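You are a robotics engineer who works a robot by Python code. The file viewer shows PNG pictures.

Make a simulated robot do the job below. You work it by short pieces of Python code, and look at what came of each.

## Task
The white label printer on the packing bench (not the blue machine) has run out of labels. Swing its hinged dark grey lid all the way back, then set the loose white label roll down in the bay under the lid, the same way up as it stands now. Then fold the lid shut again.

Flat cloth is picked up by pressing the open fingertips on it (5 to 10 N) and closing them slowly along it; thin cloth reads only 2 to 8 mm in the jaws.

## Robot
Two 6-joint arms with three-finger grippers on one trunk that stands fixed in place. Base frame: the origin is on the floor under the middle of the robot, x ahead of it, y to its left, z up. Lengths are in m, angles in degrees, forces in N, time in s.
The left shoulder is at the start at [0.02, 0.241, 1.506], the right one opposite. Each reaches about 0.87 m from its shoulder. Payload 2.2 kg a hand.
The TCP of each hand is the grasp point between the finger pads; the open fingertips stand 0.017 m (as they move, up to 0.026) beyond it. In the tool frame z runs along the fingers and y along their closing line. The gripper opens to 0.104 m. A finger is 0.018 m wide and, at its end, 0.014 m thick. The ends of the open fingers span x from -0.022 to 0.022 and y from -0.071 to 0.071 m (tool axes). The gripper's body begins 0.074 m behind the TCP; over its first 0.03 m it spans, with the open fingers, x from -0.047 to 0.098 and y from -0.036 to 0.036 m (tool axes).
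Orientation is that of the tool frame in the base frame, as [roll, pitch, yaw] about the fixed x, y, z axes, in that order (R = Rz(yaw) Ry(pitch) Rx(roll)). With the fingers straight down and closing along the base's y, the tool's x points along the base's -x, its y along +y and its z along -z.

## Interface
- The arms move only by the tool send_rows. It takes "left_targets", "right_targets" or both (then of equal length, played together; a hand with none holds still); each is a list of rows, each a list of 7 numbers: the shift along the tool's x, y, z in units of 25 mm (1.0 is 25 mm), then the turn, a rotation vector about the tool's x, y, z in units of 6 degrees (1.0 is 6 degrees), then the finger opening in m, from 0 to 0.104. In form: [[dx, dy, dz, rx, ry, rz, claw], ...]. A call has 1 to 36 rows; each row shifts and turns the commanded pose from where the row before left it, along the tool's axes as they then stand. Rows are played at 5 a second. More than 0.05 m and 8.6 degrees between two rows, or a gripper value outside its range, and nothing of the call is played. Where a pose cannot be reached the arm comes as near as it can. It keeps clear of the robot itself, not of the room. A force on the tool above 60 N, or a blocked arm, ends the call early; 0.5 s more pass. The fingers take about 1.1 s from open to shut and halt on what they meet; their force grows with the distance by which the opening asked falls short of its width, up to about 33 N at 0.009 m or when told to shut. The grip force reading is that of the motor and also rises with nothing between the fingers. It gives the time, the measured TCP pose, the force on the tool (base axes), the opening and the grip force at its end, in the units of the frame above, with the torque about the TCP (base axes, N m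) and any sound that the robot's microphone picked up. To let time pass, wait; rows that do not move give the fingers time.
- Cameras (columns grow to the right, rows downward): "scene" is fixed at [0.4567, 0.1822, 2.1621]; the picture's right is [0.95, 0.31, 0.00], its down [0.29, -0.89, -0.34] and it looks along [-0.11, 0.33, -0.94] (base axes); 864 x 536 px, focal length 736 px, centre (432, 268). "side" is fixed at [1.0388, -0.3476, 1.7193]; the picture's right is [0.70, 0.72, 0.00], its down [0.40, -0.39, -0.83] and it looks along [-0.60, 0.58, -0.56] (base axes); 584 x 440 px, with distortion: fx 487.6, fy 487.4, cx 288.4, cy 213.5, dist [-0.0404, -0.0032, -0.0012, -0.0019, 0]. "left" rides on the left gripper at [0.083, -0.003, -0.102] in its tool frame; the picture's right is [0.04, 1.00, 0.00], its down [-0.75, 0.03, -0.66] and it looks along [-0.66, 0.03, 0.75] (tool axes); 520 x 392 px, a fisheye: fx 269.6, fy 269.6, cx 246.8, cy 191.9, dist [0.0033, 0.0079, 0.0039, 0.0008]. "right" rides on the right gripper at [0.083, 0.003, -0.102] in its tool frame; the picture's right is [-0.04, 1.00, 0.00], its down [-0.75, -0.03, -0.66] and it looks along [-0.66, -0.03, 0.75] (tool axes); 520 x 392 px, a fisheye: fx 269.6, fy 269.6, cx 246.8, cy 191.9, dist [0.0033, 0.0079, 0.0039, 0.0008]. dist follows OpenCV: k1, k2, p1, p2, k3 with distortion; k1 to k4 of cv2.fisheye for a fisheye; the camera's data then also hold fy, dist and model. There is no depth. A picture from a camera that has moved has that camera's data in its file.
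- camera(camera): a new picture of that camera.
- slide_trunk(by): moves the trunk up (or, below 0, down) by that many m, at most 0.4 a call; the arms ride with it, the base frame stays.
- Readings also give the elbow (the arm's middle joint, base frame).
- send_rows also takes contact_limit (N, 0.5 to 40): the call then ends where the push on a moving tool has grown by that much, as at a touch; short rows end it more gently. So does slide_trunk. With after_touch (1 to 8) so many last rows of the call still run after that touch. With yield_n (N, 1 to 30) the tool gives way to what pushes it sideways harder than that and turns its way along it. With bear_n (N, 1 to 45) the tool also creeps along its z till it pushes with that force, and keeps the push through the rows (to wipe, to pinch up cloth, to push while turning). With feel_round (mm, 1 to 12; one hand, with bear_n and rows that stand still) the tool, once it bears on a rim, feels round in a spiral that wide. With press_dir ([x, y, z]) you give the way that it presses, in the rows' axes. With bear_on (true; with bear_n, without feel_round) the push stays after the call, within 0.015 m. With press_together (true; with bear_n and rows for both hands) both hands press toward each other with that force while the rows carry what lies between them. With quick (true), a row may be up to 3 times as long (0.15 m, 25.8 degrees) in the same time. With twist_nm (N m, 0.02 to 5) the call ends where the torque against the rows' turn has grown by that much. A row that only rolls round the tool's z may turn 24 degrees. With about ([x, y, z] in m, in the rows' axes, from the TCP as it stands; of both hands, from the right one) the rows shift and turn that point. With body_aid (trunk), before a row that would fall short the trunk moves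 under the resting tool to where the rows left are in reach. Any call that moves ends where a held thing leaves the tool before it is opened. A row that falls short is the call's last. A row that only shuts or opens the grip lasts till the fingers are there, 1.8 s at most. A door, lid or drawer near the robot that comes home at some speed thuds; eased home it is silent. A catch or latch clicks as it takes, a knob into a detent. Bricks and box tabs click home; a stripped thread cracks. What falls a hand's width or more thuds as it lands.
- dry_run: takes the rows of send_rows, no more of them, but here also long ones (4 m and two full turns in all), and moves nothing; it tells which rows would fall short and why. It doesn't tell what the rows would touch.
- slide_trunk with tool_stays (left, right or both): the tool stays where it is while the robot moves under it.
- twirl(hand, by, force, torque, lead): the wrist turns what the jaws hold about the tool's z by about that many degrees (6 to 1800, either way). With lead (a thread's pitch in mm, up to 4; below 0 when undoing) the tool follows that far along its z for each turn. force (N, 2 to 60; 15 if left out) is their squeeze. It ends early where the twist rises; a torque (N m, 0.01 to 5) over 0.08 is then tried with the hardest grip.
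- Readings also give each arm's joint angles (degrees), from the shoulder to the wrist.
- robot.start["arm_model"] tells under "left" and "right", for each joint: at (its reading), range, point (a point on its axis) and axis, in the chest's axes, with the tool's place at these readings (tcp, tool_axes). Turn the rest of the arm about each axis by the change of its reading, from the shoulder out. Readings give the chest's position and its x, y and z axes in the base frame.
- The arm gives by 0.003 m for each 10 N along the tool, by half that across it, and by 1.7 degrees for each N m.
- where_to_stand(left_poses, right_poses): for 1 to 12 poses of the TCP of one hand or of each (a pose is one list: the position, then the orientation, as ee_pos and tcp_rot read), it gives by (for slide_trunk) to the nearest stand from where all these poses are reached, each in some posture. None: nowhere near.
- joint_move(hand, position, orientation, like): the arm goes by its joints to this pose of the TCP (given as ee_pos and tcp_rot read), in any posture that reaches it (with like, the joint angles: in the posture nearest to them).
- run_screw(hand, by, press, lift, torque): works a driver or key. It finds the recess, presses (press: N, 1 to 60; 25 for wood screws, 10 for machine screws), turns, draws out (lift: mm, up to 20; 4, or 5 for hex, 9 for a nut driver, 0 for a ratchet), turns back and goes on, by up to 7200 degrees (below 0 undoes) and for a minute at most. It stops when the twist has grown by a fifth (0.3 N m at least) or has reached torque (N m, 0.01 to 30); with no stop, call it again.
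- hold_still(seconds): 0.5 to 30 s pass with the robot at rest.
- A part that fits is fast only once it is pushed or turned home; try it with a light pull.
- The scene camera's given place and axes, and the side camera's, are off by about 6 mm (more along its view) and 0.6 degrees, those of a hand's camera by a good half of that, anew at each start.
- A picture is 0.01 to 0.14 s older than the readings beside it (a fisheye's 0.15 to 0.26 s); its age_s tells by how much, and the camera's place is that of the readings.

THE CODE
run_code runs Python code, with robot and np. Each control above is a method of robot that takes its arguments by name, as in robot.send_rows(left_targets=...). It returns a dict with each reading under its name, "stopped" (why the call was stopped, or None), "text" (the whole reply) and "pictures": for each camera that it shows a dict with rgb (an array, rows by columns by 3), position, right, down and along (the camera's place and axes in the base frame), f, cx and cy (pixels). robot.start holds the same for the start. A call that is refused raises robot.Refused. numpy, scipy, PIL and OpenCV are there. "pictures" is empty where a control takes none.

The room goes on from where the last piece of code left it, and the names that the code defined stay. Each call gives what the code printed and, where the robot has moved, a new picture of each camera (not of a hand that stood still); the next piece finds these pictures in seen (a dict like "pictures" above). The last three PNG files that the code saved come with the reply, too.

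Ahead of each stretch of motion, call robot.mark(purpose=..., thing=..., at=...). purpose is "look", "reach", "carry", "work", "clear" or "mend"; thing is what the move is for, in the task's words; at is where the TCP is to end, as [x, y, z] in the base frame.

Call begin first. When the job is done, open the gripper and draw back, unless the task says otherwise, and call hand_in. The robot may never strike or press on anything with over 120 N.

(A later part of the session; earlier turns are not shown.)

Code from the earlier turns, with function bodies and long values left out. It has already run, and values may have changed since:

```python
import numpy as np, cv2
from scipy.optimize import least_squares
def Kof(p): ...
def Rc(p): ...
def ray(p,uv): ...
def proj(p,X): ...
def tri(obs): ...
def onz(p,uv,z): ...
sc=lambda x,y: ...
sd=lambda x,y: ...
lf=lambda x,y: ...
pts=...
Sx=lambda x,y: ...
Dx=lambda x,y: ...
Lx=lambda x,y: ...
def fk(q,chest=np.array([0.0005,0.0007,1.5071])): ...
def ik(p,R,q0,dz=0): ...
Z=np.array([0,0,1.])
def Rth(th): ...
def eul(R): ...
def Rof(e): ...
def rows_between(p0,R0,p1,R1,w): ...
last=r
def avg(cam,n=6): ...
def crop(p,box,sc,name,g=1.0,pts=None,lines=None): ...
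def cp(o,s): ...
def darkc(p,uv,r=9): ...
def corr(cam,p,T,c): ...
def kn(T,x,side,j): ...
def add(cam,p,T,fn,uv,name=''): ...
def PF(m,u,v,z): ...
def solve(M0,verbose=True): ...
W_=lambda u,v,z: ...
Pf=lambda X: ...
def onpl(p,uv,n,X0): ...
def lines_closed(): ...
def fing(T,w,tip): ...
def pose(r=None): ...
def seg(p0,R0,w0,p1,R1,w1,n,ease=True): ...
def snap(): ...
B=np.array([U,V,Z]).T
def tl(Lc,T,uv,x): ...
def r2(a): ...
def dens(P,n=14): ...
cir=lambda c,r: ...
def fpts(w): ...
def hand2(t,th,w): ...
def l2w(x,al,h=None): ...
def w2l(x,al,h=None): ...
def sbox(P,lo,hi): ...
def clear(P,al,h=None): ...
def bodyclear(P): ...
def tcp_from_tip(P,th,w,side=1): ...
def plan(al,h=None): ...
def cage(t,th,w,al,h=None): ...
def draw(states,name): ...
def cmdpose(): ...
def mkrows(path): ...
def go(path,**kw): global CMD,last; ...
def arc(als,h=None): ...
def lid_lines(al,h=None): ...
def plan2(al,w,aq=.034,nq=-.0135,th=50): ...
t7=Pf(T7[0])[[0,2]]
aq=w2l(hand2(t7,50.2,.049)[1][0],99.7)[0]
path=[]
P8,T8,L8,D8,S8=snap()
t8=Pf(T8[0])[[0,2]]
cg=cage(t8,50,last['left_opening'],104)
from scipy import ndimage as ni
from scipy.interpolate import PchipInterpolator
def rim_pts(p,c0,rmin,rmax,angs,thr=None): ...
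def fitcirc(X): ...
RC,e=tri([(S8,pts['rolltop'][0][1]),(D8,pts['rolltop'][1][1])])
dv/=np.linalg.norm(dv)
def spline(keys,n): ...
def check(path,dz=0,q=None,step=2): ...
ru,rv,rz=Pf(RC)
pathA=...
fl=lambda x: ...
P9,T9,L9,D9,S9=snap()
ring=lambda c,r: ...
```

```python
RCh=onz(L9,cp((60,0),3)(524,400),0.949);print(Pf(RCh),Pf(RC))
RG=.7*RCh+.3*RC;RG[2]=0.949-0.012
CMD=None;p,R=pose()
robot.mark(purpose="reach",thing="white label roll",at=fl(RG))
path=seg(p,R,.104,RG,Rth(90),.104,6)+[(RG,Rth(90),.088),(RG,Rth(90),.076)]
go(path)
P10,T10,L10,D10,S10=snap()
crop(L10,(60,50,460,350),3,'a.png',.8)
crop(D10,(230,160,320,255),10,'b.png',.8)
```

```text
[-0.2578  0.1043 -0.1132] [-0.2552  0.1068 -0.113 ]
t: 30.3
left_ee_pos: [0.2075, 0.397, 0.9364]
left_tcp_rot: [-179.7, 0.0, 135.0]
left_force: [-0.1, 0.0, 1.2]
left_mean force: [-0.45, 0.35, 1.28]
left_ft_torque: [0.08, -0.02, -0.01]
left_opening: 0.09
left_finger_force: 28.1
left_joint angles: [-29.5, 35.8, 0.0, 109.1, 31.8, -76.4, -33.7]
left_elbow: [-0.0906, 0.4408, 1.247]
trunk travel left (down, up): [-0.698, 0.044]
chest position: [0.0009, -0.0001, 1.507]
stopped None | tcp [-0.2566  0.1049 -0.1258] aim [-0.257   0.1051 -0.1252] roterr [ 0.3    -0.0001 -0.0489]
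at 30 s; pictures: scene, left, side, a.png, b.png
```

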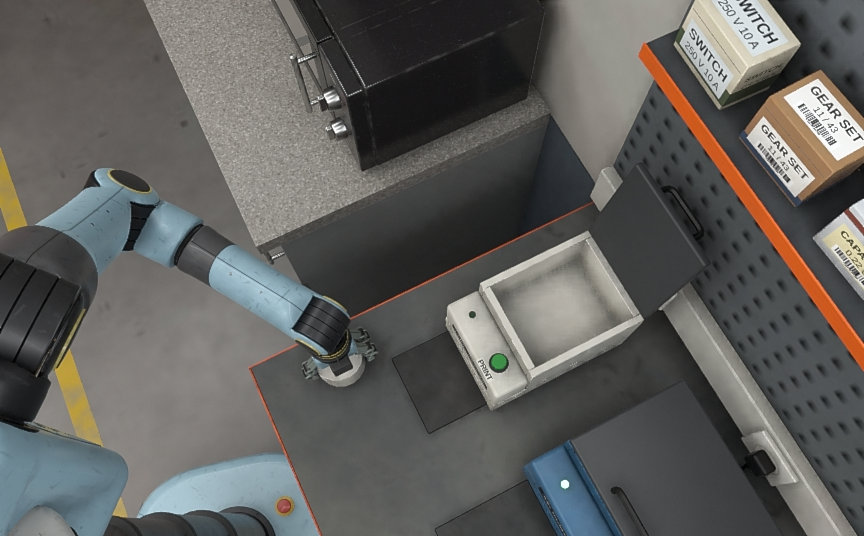

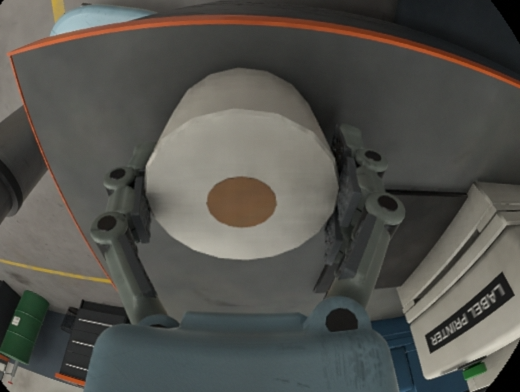

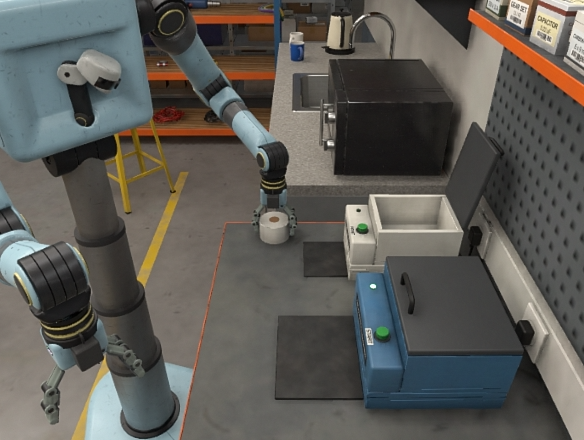

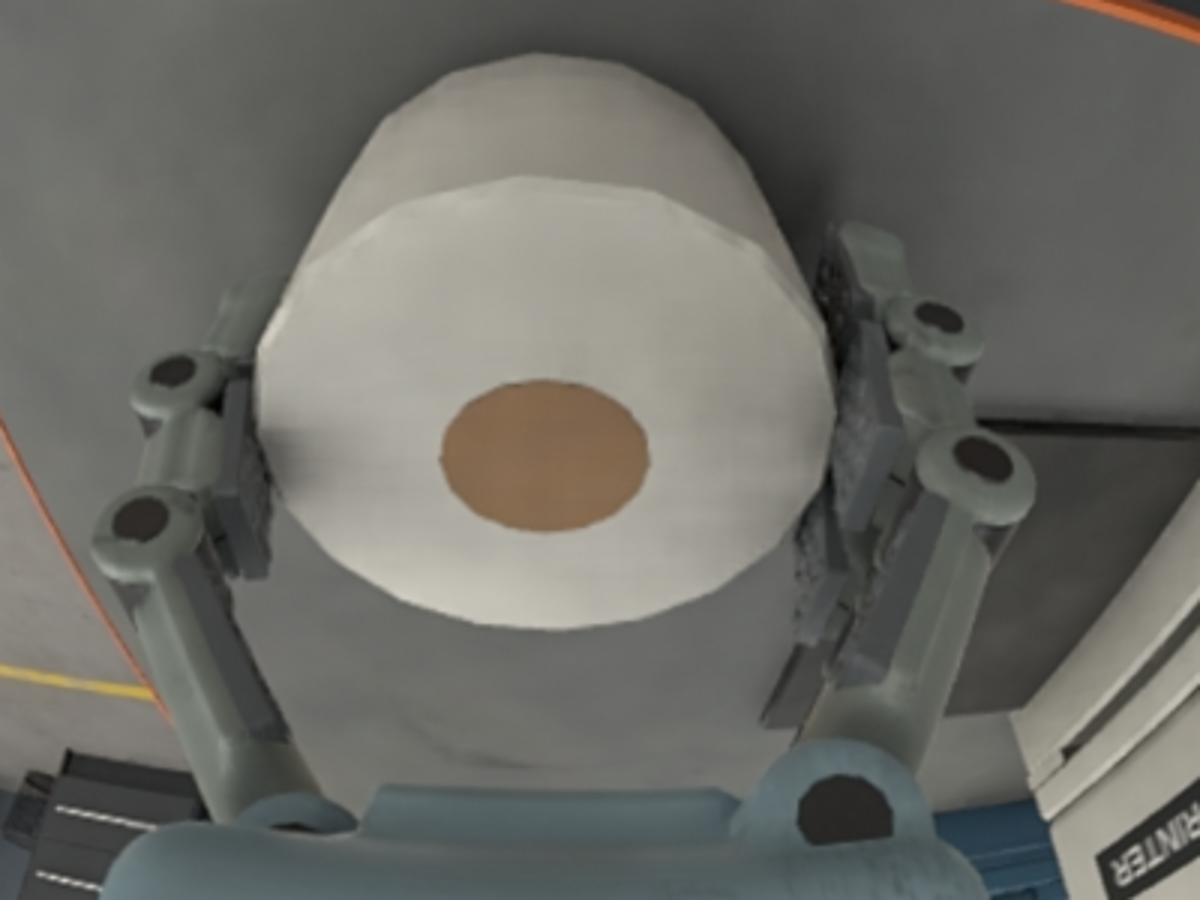

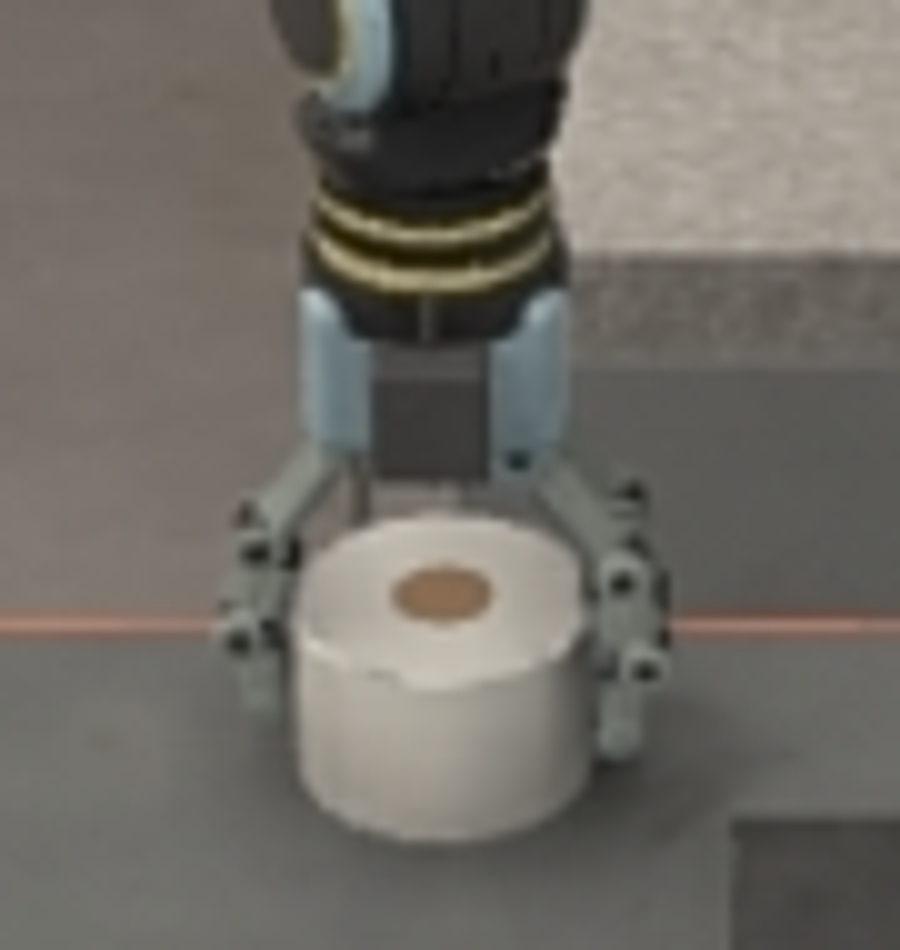

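```python
def core(p):
    a=np.asarray(p['rgb'],float)[120:300,170:320];k=(a[...,0]-a[...,2]>28)&(a[...,0]-a[...,1]<60);c=ni.center_of_mass(k);return np.array([170+c[1],120+c[0]]),int(k.sum())
c0=core(P10['left']);print(c0)
gu,gv,gz=Pf(RG)
pathB=spline([[0,gu,gv,gz,90,.076],[.05,gu+.006,gv-.002,gz+.05,90,.076],[.20,-.165,.072,.04,90,.076],[.32,-.05,.04,.068,90,.076],[.47,.097,0,.06,90,.076]],22)
check(pathB);d=robot.dry_run(left_targets=mkrows(pathB))['text'];print(d)
if d.startswith('every row'):
    robot.mark(purpose="carry",thing="white label roll",at=fl(W_(.097,0,-.055)))
    go(pathB[:4])
    c1_=core(robot.camera(camera='left')['pictures']['left']);print(c1_)
    if last['stopped'] is None and np.linalg.norm(c1_[0]-c0[0])<4:
        go(pathB[4:])
P11,T11,L11,D11,S11=snap();print(core(P11['left']))
bay=[[W_(.0095,.072,-.013),W_(.186,.072,-.013),W_(.186,-.072,-.013),W_(.0095,-.072,-.013),W_(.0095,.072,-.013)],[W_(.0095,.072,-.098),W_(.186,.072,-.098),W_(.186,-.072,-.098),W_(.0095,-.072,-.098),W_(.0095,.072,-.098)]]
crop(L11,(0,0,520,392),2.5,'a.png',.8,lines=bay)
crop(D11,(340,90,510,280),5,'b.png',.8,lines=bay)
```

```text
(array([241.0795, 201.8688]), 2804)
1 [-0.2555  0.1046 -0.1022] 0.076 [-31.  39.   0. 113.  34. -78. -30.] 0.0 elbow [-0.0907  0.4578  1.2633]
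3 [-0.2497  0.1026 -0.0694] 0.076 [-32.  46.   0. 118.  38. -79. -25.] 0.0 elbow [-0.0811  0.4869  1.2878]
5 [-0.2325  0.0961 -0.0289] 0.076 [-31.  55.   0. 122.  46. -80. -19.] 0.0 elbow [-0.0556  0.5229  1.3239]
7 [-0.2003  0.0842  0.0134] 0.076 [-27.  64.   0. 122.  55. -80. -16.] 0.0 elbow [-0.0206  0.5498  1.3599]
9 [-0.1599  0.0704  0.0424] 0.076 [-17.  64.   0. 118.  59. -86. -20.] 0.0 elbow [0.0031 0.5492 1.3541]
11 [-0.1079  0.0556  0.0601] 0.076 [ -4.  57.   0. 109.  57. -96. -29.] 0.0 elbow [0.0354 0.5284 1.318 ]
13 [-0.0516  0.0404  0.068 ] 0.076 [   9.   49.    0.   97.   50. -103.  -40.] 0.0 elbow [0.0838 0.5003 1.2897]
15 [-0.002   0.0268  0.0677] 0.076 [  20.   43.    0.   83.   42. -105.  -50.] 0.0 elbow [0.1331 0.4756 1.2819]
17 [0.0412 0.0151 0.0661] 0.076 [  30.   39.    0.   70.   34. -104.  -58.] 0.0 elbow [0.179  0.4564 1.2908]
19 [0.0751 0.0059 0.063 ] 0.076 [  39.   36.    0.   56.   28. -100.  -64.] 0.0 elbow [0.2175 0.4423 1.3099]
21 [0.097 0.    0.06 ] 0.076 [ 46.  34.   0.  45.  23. -96. -69.] 0.0 elbow [0.2447 0.4336 1.3315]
every row is in reach
t: 31.5
left_ee_pos: [0.2143, 0.4006, 0.991]
left_tcp_rot: [-179.7, 0.0, 135.0]
left_force: [-0.2, -0.3, -1.9]
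left_ft_torque: [-0.01, 0.01, -0.01]
left_opening: 0.09
left_finger_force: 28.3
left_joint angles: [-31.8, 46.4, 0.0, 117.9, 39.1, -79.0, -24.8]
left_elbow: [-0.0765, 0.4887, 1.2889]
trunk travel left (down, up): [-0.698, 0.044]
chest position: [0.0012, 0.0002, 1.507]
stopped None | tcp [-0.2493  0.1026 -0.0712] aim [-0.2497  0.1026 -0.0694] roterr [ 0.3    -0.0001 -0.0489]
(array([241.6334, 201.7602]), 2782)
t: 36.1
left_ee_pos: [0.5332, 0.5734, 1.1214]
left_tcp_rot: [-179.7, 0.0, 135.0]
left_force: [0.0, 0.1, -1.5]
left_ft_torque: [0.01, 0.0, 0.01]
left_opening: 0.09
left_finger_force: 28.4
left_joint angles: [46.3, 34.1, 0.0, 44.3, 23.1, -95.6, -68.8]
left_elbow: [0.2458, 0.4294, 1.33]
trunk travel left (down, up): [-0.698, 0.044]
chest position: [0.0014, 0.0002, 1.507]
stopped None | tcp [ 0.0985 -0.0004  0.0592] aim [0.097 0.    0.06 ] roterr [ 0.3    -0.0001 -0.0489]
(array([241.6837, 201.9954]), 2823)
at 36 s; pictures: scene, left, side, a.png, b.png
```

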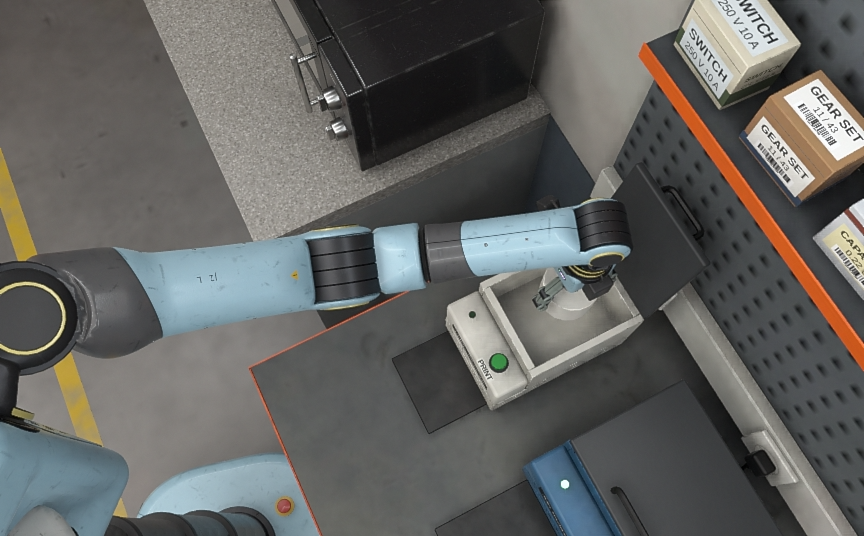

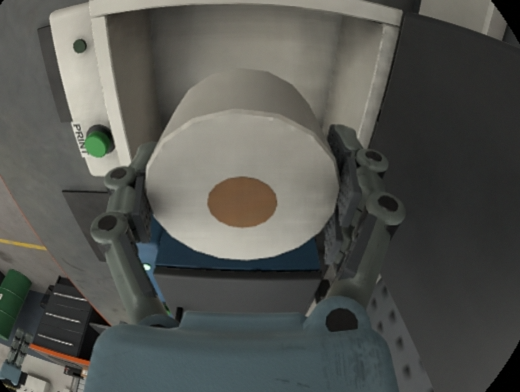

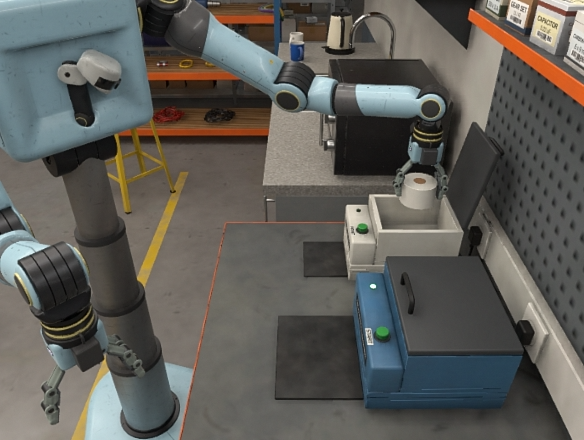

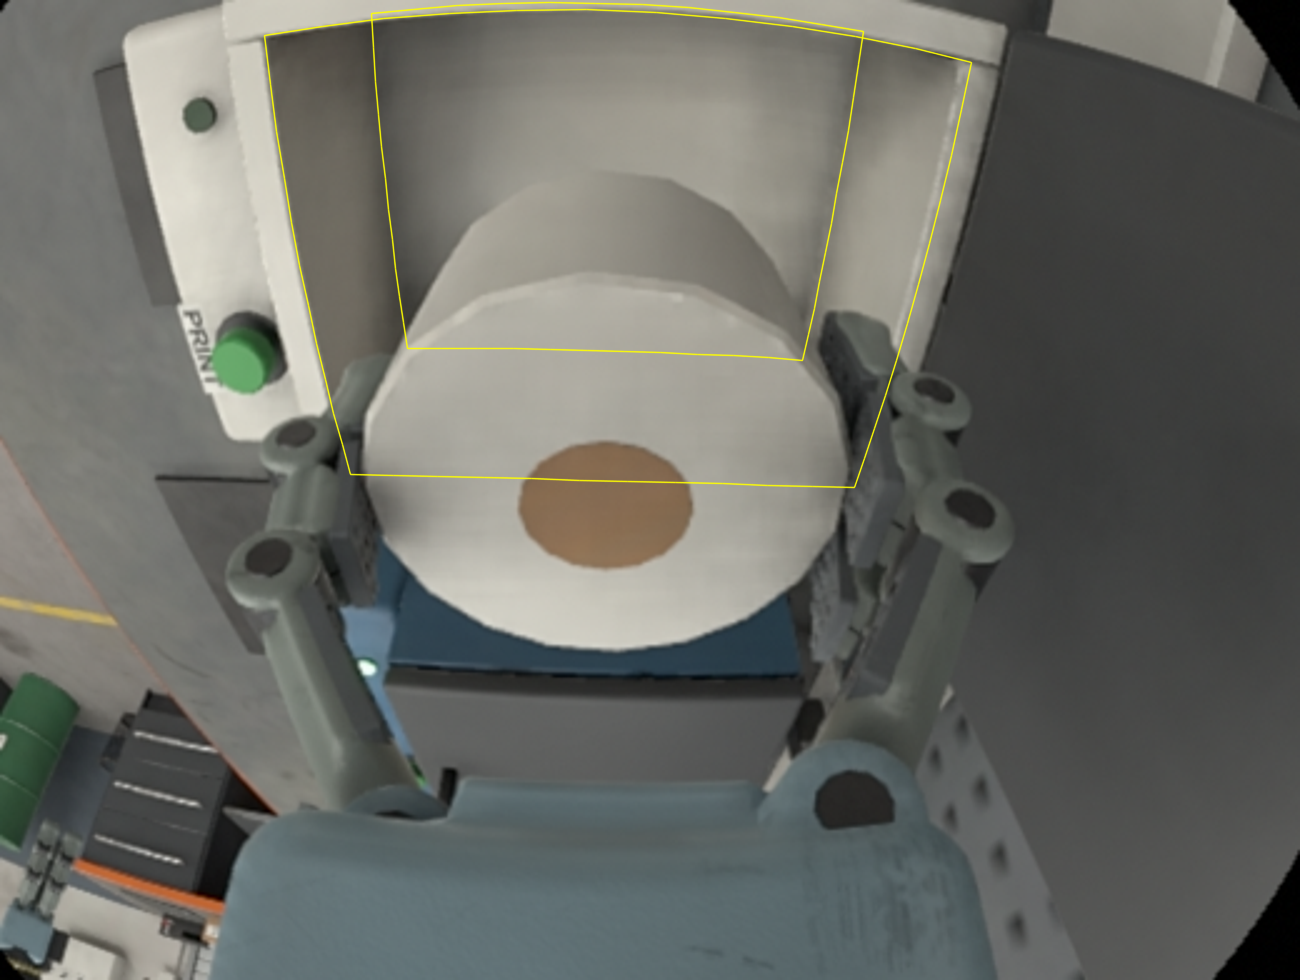

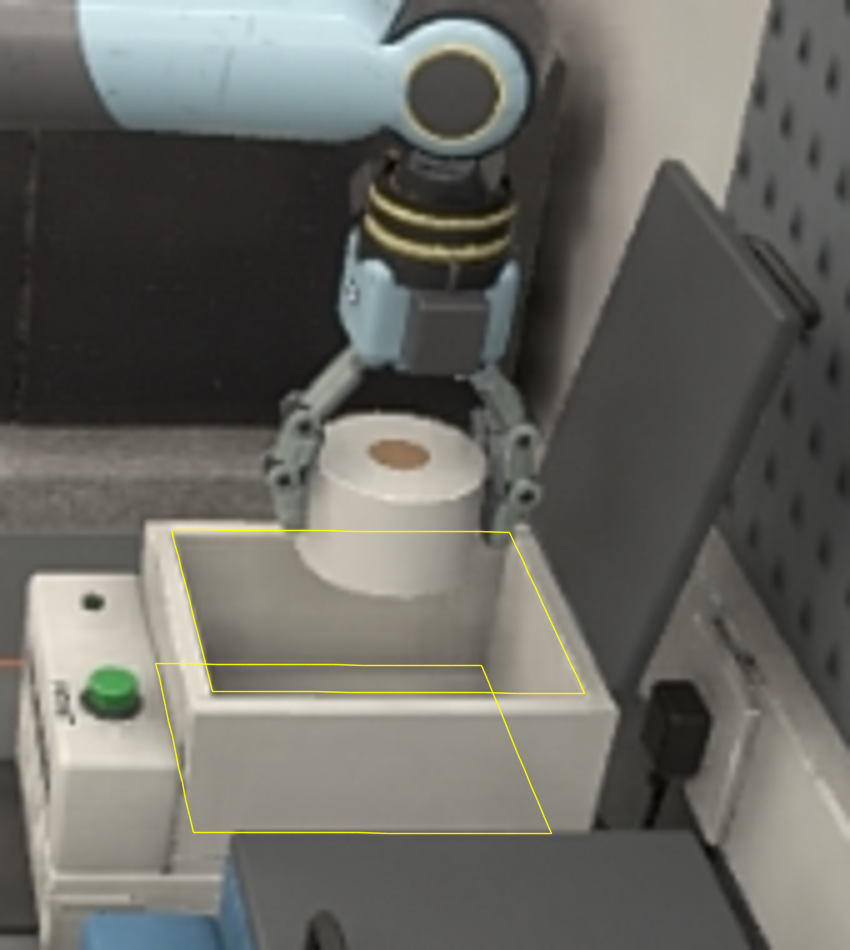

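```python
last=robot.slide_trunk(by=-0.098,contact_limit=8);print(last['text']);CMD=None
p,R=pose();print(Pf(p))
if last['stopped'] is None:
    path=[(p-Z*0.0025*i,R,.076) for i in range(1,13)]
    go(path,contact_limit=3)
P12,T12,L12,D12,S12=snap();print(core(P12['left']))
crop(L12,(0,0,520,392),2.5,'a.png',.8,lines=bay)
crop(D12,(340,90,510,280),5,'b.png',.8)
```

```text
t: 42.7
left_ee_pos: [0.533, 0.5731, 1.0222]
left_tcp_rot: [-179.7, 0.0, 135.0]
left_force: [-0.2, 0.4, -1.1]
left_ft_torque: [0.01, -0.01, 0.01]
left_opening: 0.09
left_finger_force: 28.4
left_joint angles: [46.1, 34.2, 0.0, 44.5, 23.3, -95.5, -68.7]
left_elbow: [0.248, 0.4336, 1.2324]
right_ee_pos: [0.5162, -0.2409, 1.0191]
right_tcp_rot: [-180.0, 0.0, 179.9]
right_force: [0.3, 0.9, -0.1]
right_ft_torque: [0.02, 0.01, -0.03]
right_opening: 0.1039
right_finger_force: 0.1
right_joint angles: [29.4, -0.1, 0.0, 85.8, -0.1, -115.0, 0.0]
right_elbow: [0.2134, -0.2418, 1.1239]
trunk travel left (down, up): [-0.6, 0.142]
chest position: [0.0012, 0.0009, 1.4095]
chest axes: [[1.0, 0.0, -0.0048], [0.0, 1.0, -0.0003], [0.0048, 0.0003, 1.0]]
[ 0.0981 -0.0005 -0.04  ]
t: 45.7
left_ee_pos: [0.5323, 0.5723, 0.9992]
left_tcp_rot: [-179.7, 0.0, 135.0]
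left_force: [0.5, -0.6, -0.2]
left_ft_torque: [0.02, -0.01, -0.01]
left_opening: 0.09
left_finger_force: 28.0
left_joint angles: [46.5, 33.2, 0.0, 39.8, 22.4, -91.2, -69.9]
left_elbow: [0.2468, 0.4285, 1.2331]
trunk travel left (down, up): [-0.602, 0.14]
chest position: [0.0011, 0.0006, 1.4094]
stopped in row 12 (left hand): the force on the tool changed by as much as was asked; the commanded pose now lies on the row's line, as far along as the tool got
stopped stopped in row 12 (left hand): the force on the tool changed by as much as was asked; the commanded pose now lies on the row's line, as far along as the tool got | tcp [ 0.0971 -0.0005 -0.063 ] aim [ 0.0981 -0.0005 -0.07  ] roterr [0. 0. 0.]
(array([241.6516, 201.9497]), 2801)
at 46 s; pictures: scene, right, left, side, a.png, b.png
```

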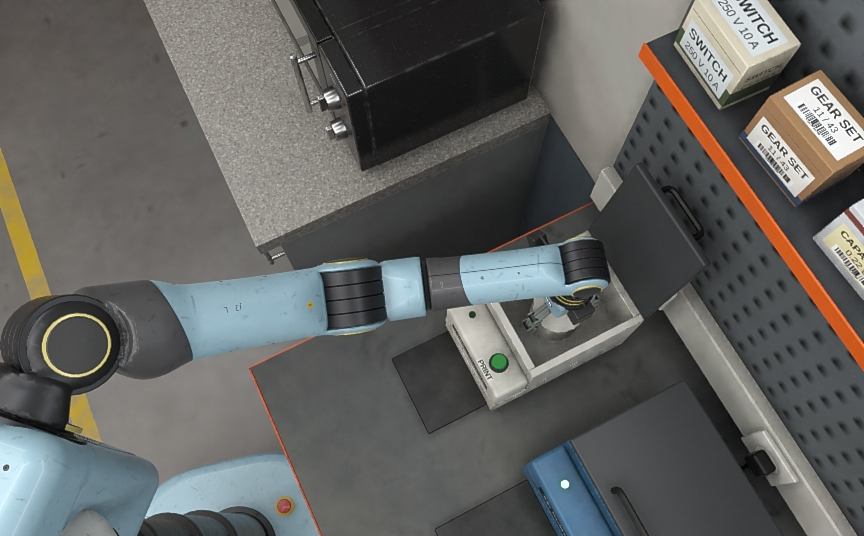

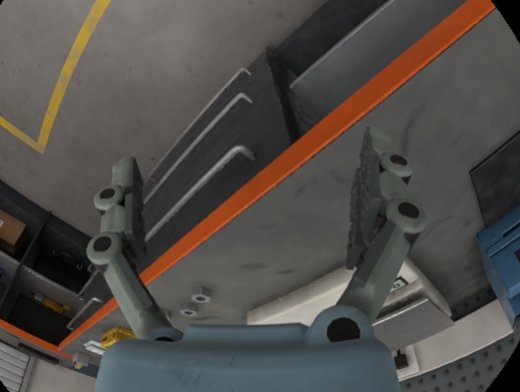

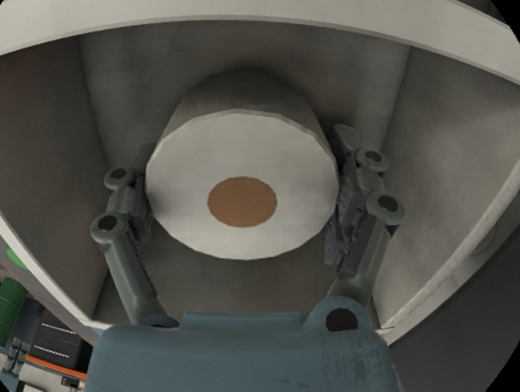

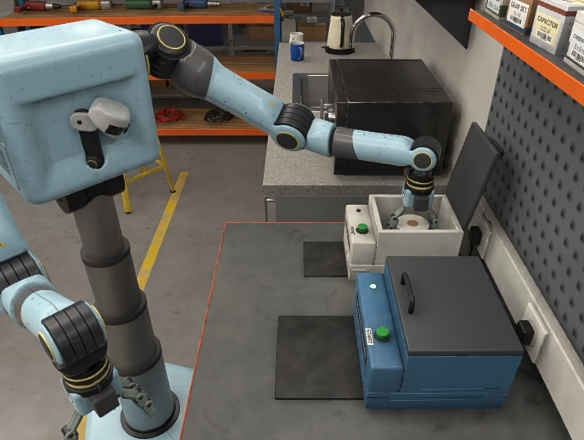

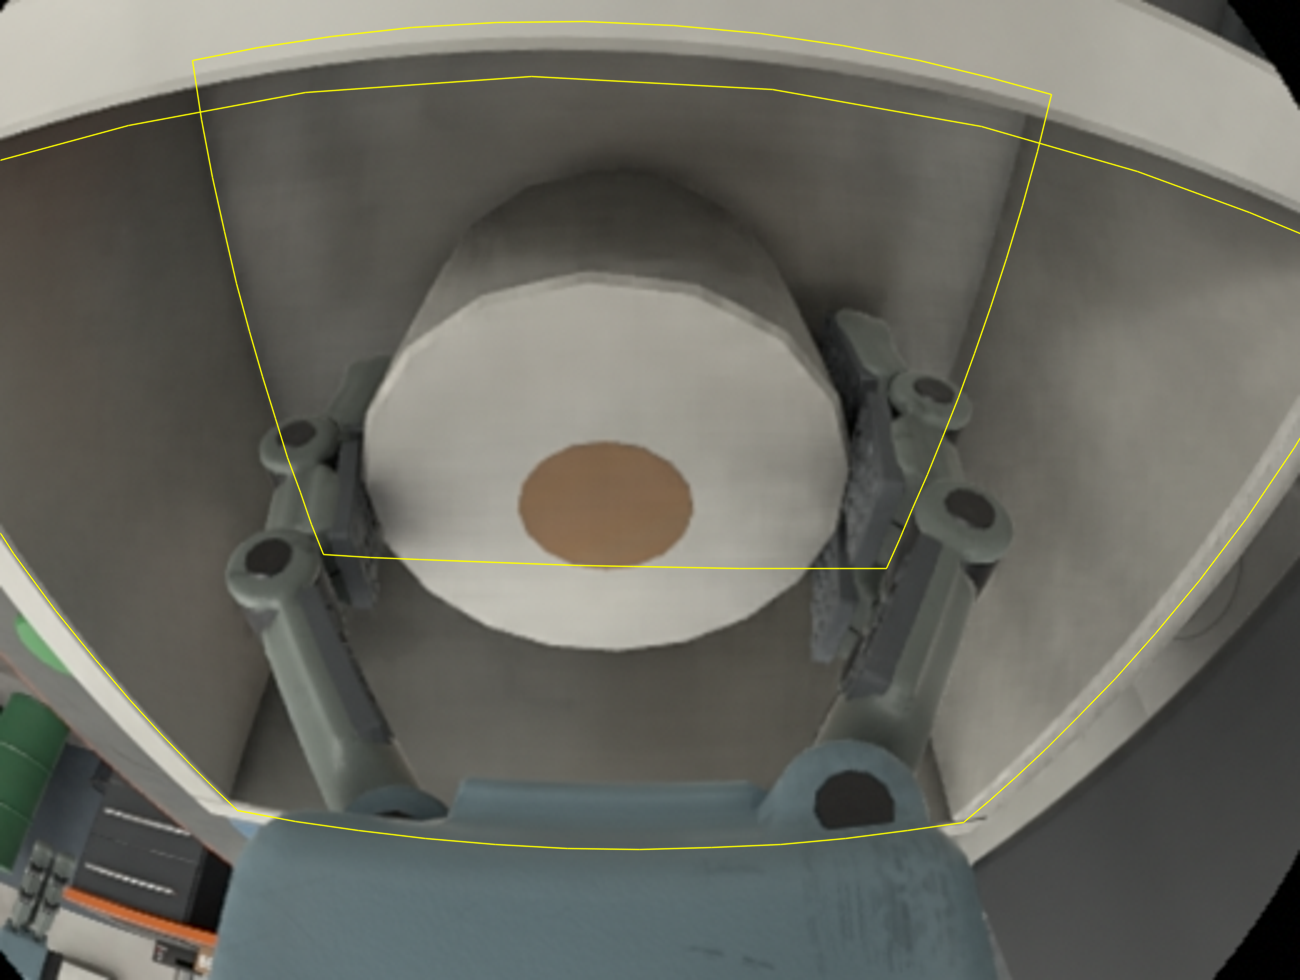

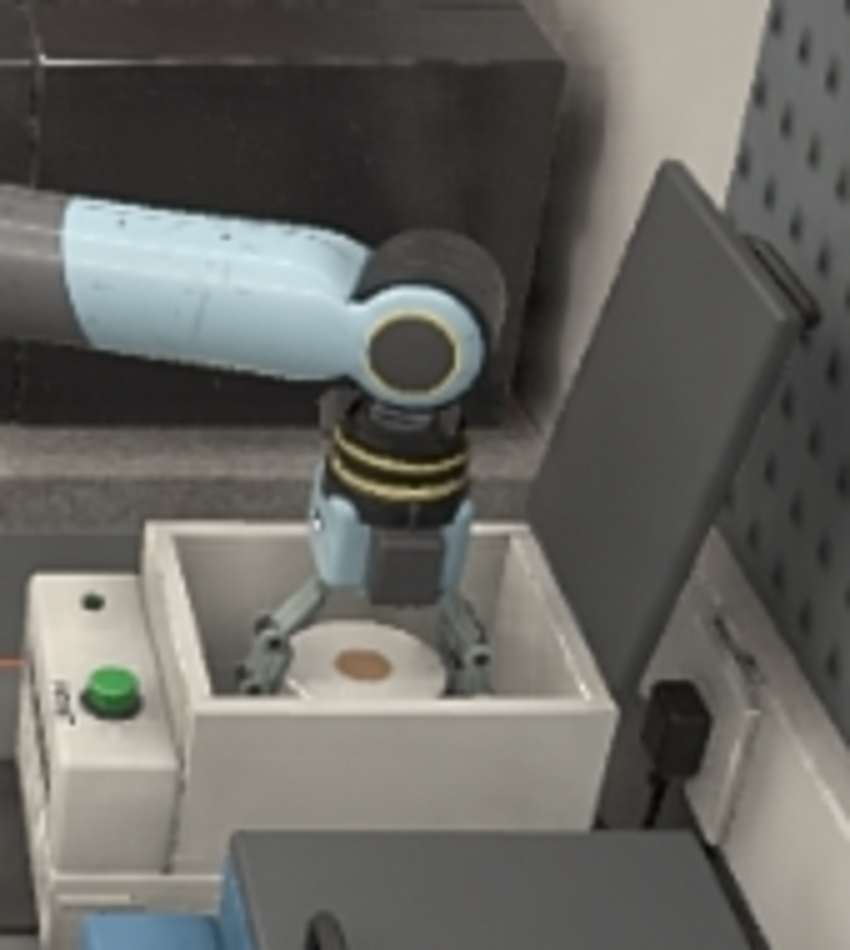

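```python
KA=[0,8,16,24,32,40,55,75,90,100]
Kth=[38,38,38,38,38,38,42,48,52,53]
Kw=[.038,.038,.038,.035,.028,.023,.023,.029,.036,.044]
Ka=[.014,.0175,.021,.0235,.0245,.023,.017,.012,.010,.008]
Kn=[.004,.004,.0045,.0055,.007,.008,.008,.011,.013,.015]
for al in [100,95,90,85,75,65,55,48,40,36,32,28,24,20,16,12,8,4,0]:
    t,th,w=plan(al);print(al,t,round(bodyclear(np.vstack(hand2(t,th,w))),4),cage(t,th,w,al),'lag',cage(t,th,plan(al+6)[2],al))
p,R=pose();pu,pv,pz=Pf(p)
pathC=[(p,R,.104)]+[(W_(pu,pv,pz+d),Rth(90),.104) for d in [.008,.026,.05,.075]]
tt=plan(99.7)[0]
pathD=spline([[0,pu,pv,pz+.075,90,.104],[.05,pu+.008,0,.06,82,.095],[.16,.14,.001,.165,61,.06],[.21,.172,.001,.203,54,.048],[.24,tt[0]-.019,.001,tt[1]+.021,53,.044],[.27,tt[0],.001,tt[1],53,.044]],16)
check(pathC+pathD,dz=-.098)
print([round(float(clear(np.vstack(hand2(Pf(p)[[0,2]],np.degrees(np.arcsin(-R[2,2])),w)),99.7)),4) for p,R,w in pathD])
print(np.abs(np.array(mkrows(pathC+pathD))).max(0))
print(robot.dry_run(left_targets=mkrows(pathC+pathD+arc([92,84,76,68,60,52,44,36,28,20,12,4,0])))['text'])
check(arc([99,92,84,76,68,60,52,44,36,28,20,12,4,0]),dz=-.098)
```

```text
100 [0.2203 0.1826] 0.1566 [(99.0, 102.25), (109.75, 'inf')] lag [(99.0, 102.25), (109.75, 'inf')]
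95 [0.2045 0.1866] 0.1614 [(94.0, 97.25), (104.75, 'inf')] lag [(93.25, 97.75), (105.0, 'inf')]
90 [0.1887 0.189 ] 0.1647 [(89.0, 91.75), (100.0, 'inf')] lag [(88.25, 93.0), (100.25, 'inf')]
85 [0.1724 0.1893] 0.1653 [(84.0, 86.75), (95.25, 'inf')] lag [(83.5, 87.5), (95.25, 'inf')]
75 [0.1402 0.1853] 0.1622 [(74.25, 77.0), (85.5, 'inf')] lag [(73.75, 77.25), (85.75, 'inf')]
65 [0.1092 0.1738] 0.1513 [(64.25, 66.75), (75.5, 'inf')] lag [(51.0, 51.0), (64.0, 67.0), (75.75, 'inf')]
55 [0.0811 0.1569] 0.1353 [(42.0, 42.25), (54.25, 56.75), (65.5, 'inf')] lag [(41.5, 42.0), (54.0, 57.0), (65.75, 'inf')]
48 [0.0644 0.1416] 0.12 [(34.75, 35.75), (47.25, 50.25), (59.25, 'inf')] lag [(34.75, 35.75), (47.25, 50.25), (59.25, 'inf')]
40 [0.048  0.1221] 0.1005 [(27.0, 28.5), (39.75, 42.5), (52.25, 'inf')] lag [(27.0, 28.5), (39.75, 42.5), (52.25, 'inf')]
36 [0.0392 0.1113] 0.0888 [(22.25, 24.5), (35.75, 38.25), (48.75, 'inf')] lag [(22.75, 24.75), (35.5, 38.0), (48.5, 'inf')]
32 [0.0311 0.1   ] 0.0766 [(18.0, 20.25), (32.0, 34.25), (45.0, 'inf')] lag [(18.0, 20.75), (31.5, 33.5), (44.75, 'inf')]
28 [0.0224 0.0882] 0.0636 [(14.0, 16.0), (28.0, 30.0), (41.25, 'inf')] lag [(14.0, 16.5), (27.5, 29.25), (40.75, 'inf')]
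24 [0.0144 0.0758] 0.0499 [(10.0, 11.25), (20.0, 20.5), (24.0, 25.75), (37.5, 'inf')] lag [(10.0, 12.0), (23.5, 24.75), (36.75, 'inf')]
20 [0.0073 0.0642] 0.0378 [(6.0, 7.5), (15.75, 16.25), (20.0, 21.5), (33.75, 'inf')] lag [(6.0, 7.75), (19.5, 21.0), (33.25, 'inf')]
16 [0.0009 0.0521] 0.0251 [(2.0, 4.25), (11.0, 12.25), (16.0, 17.25), (29.75, 'inf')] lag [(2.0, 4.5), (11.5, 11.75), (15.75, 17.0), (29.5, 'inf')]
12 [-0.0045  0.0404] 0.0148 [(-2.0, 2.5), (7.0, 8.0), (12.0, 13.25)] lag [(-2.0, 2.5), (7.0, 7.75), (12.0, 13.25)]
8 [-0.0092  0.0282] 0.0065 [(-6.0, -1.75), (2.0, 3.75), (8.0, 9.25)] lag [(-6.0, -1.75), (2.0, 3.75), (8.0, 9.25)]
4 [-0.0129  0.0159] 0.0045 [(-10.0, -5.75), (-1.0, -0.75), (4.0, 5.25)] lag [(-10.0, -5.75), (-1.0, -0.75), (4.0, 5.25)]
0 [-0.0158  0.0032] 0.0074 [(-14.0, -9.75), (-0.25, 1.0)] lag [(-14.0, -9.75), (-0.25, 1.0)]
1 [ 0.0971 -0.0005 -0.055 ] 0.104 [ 46.  33.   0.  42.  22. -93. -69.] 0.0 elbow [0.2471 0.43   1.2326]
3 [ 0.0971 -0.0005 -0.013 ] 0.104 [ 46.  35.   0.  48.  24. -99. -68.] 0.0 elbow [0.2441 0.4376 1.2372]
5 [ 0.098  -0.0004  0.0195] 0.103 [  47.   36.    0.   53.   24. -103.  -66.] 0.0 elbow [0.2418 0.4433 1.2408]
7 [ 0.102  -0.0002  0.0446] 0.098 [  45.   37.    0.   60.   25. -105.  -65.] 0.0 elbow [0.2342 0.4492 1.2382]
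9 [0.1096 0.0002 0.0797] 0.09 [  44.   39.    0.   68.   24. -105.  -63.] 0.0 elbow [0.2267 0.4567 1.2382]
11 [0.1218 0.0007 0.1218] 0.075 [  44.   41.    0.   75.   22. -104.  -61.] 0.0 elbow [0.2213 0.4639 1.2411]
13 [0.1388 0.001  0.1627] 0.061 [  45.   41.    0.   78.   19. -101.  -61.] 0.0 elbow [0.2226 0.4677 1.2478]
15 [0.1642 0.001  0.1999] 0.05 [ 49.  41.   0.  76.  14. -97. -64.] 0.0 elbow [0.2344 0.4659 1.261 ]
17 [0.1971 0.001  0.2039] 0.044 [ 54.  39.   0.  67.  11. -91. -68.] 0.0 elbow [0.2519 0.4583 1.2771]
19 [0.2152 0.001  0.191 ] 0.044 [ 56.  38.   0.  61.   9. -86. -69.] 0.0 elbow [0.2601 0.4537 1.2844]
20 [0.2193 0.001  0.1829] 0.044 [ 56.  38.   0.  59.   9. -85. -69.] 0.0 elbow [0.2608 0.4526 1.284 ]
[0.0318, 0.0329, 0.0341, 0.0353, 0.0365, 0.0376, 0.038, 0.0372, 0.0345, 0.0293, 0.0232, 0.014, 0.009, 0.0074, 0.0065, 0.0032]
[0.01   0.8344 1.     0.7379 0.     0.0081 0.104 ]
every row is in reach
1 [0.195  0.001  0.1883] 0.038 [ 51.  40.   0.  69.  12. -89. -66.] 0.0 elbow [0.2434 0.46   1.2657]
3 [0.1434 0.001  0.186 ] 0.029 [ 38.  44.   0.  88.  15. -94. -57.] 0.0 elbow [0.1979 0.4775 1.2334]
5 [0.0947 0.001  0.1659] 0.024 [ 26.  47.   0. 103.  16. -93. -46.] 0.0 elbow [0.1479 0.4927 1.2121]
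7 [0.0559 0.001  0.1321] 0.023 [ 14.  48.   0. 112.  11. -90. -38.] 0.0 elbow [0.1046 0.4961 1.1939]
9 [0.0224 0.001  0.0882] 0.032 [  5.  45.   0. 117.   5. -87. -33.] 0.0 elbow [0.0724 0.4845 1.1713]
11 [-0.0045  0.001   0.0404] 0.038 [ -1.  40.   0. 118.  -2. -83. -32.] 0.0 elbow [0.0447 0.4609 1.1452]
13 [-0.0158  0.001   0.0032] 0.038 [ -4.  35.   0. 116.  -7. -79. -32.] 0.0 elbow [0.0284 0.4394 1.1277]
at 46 s; pictures: scene, side
```

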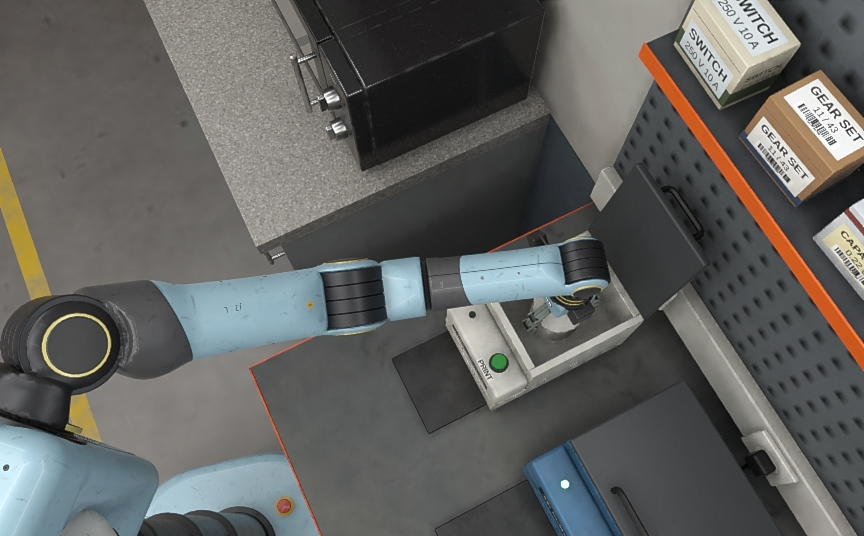

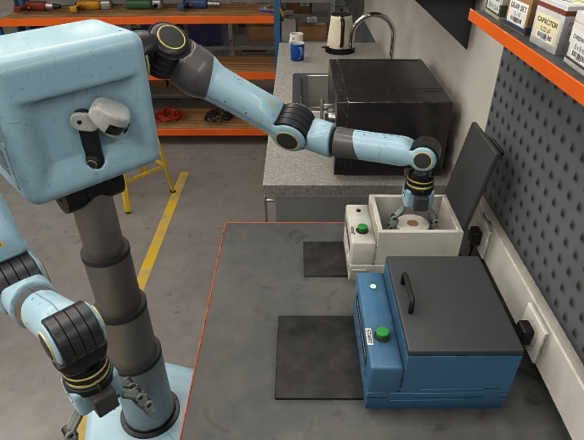

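```python
robot.mark(purpose="clear",thing="white label roll",at=fl(pathC[-1][0]))
go(pathC)
P13,T13,L13,D13,S13=snap()
if last['stopped'] is None and last['left_opening']>0.1:
    CMD=None;pu,pv,pz=Pf(pose()[0])
    pathD=spline([[0,pu,pv,pz,90,.104],[.05,pu+.008,0,.06,82,.095],[.16,.138,.001,.168,61,.06],[.21,.170,.001,.208,54,.05],[.24,tt[0]-.019,.001,tt[1]+.024,53,.046],[.27,tt[0]-.001,.001,tt[1]+.001,53,.045]],15)
    robot.mark(purpose="reach",thing="hinged dark grey lid",at=fl(pathD[-1][0]))
    go(pathD[:13])
P14,T14,L14,D14,S14=snap()
crop(L13,(0,0,520,392),2,'a.png',.8,lines=ring(W_(.097,0,-.0505),.0417))
crop(L14,(0,0,520,392),2,'b.png',.7,lines=lid_lines(99.7))
crop(D14,(350,60,530,270),5,'c.png',.7)
```

```text
t: 47.5
left_ee_pos: [0.5324, 0.5728, 1.0725]
left_tcp_rot: [179.8, 0.3, 135.0]
left_force: [-0.7, -0.1, 0.1]
left_ft_torque: [-0.04, 0.01, 0.0]
left_opening: 0.1038
left_finger_force: 0.0
left_joint angles: [46.8, 36.0, 0.0, 51.8, 24.7, -102.8, -66.8]
left_elbow: [0.244, 0.4411, 1.2382]
trunk travel left (down, up): [-0.602, 0.14]
chest position: [0.0013, 0.0008, 1.4094]
stopped None | tcp [ 0.0975 -0.0002  0.0103] aim [ 0.0971 -0.0005  0.012 ] roterr [-0.2001 -0.2999 -0.0494]
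t: 50.4
left_ee_pos: [0.6118, 0.6499, 1.2654]
left_tcp_rot: [143.2, -0.1, 134.7]
left_force: [-0.7, -0.3, 0.4]
left_ft_torque: [0.0, -0.01, -0.02]
left_opening: 0.0454
left_finger_force: 0.0
left_joint angles: [56.4, 38.7, 0.0, 63.7, 9.8, -89.5, -69.3]
left_elbow: [0.261, 0.4552, 1.2847]
trunk travel left (down, up): [-0.602, 0.14]
chest position: [0.0012, 0.0008, 1.4095]
stopped None | tcp [ 0.2082 -0.0018  0.2032] aim [0.2067 0.001  0.2038] roterr [ 0.1998 -0.0708  0.2609]
at 50 s; pictures: scene, left, side, a.png, b.png, c.png
```

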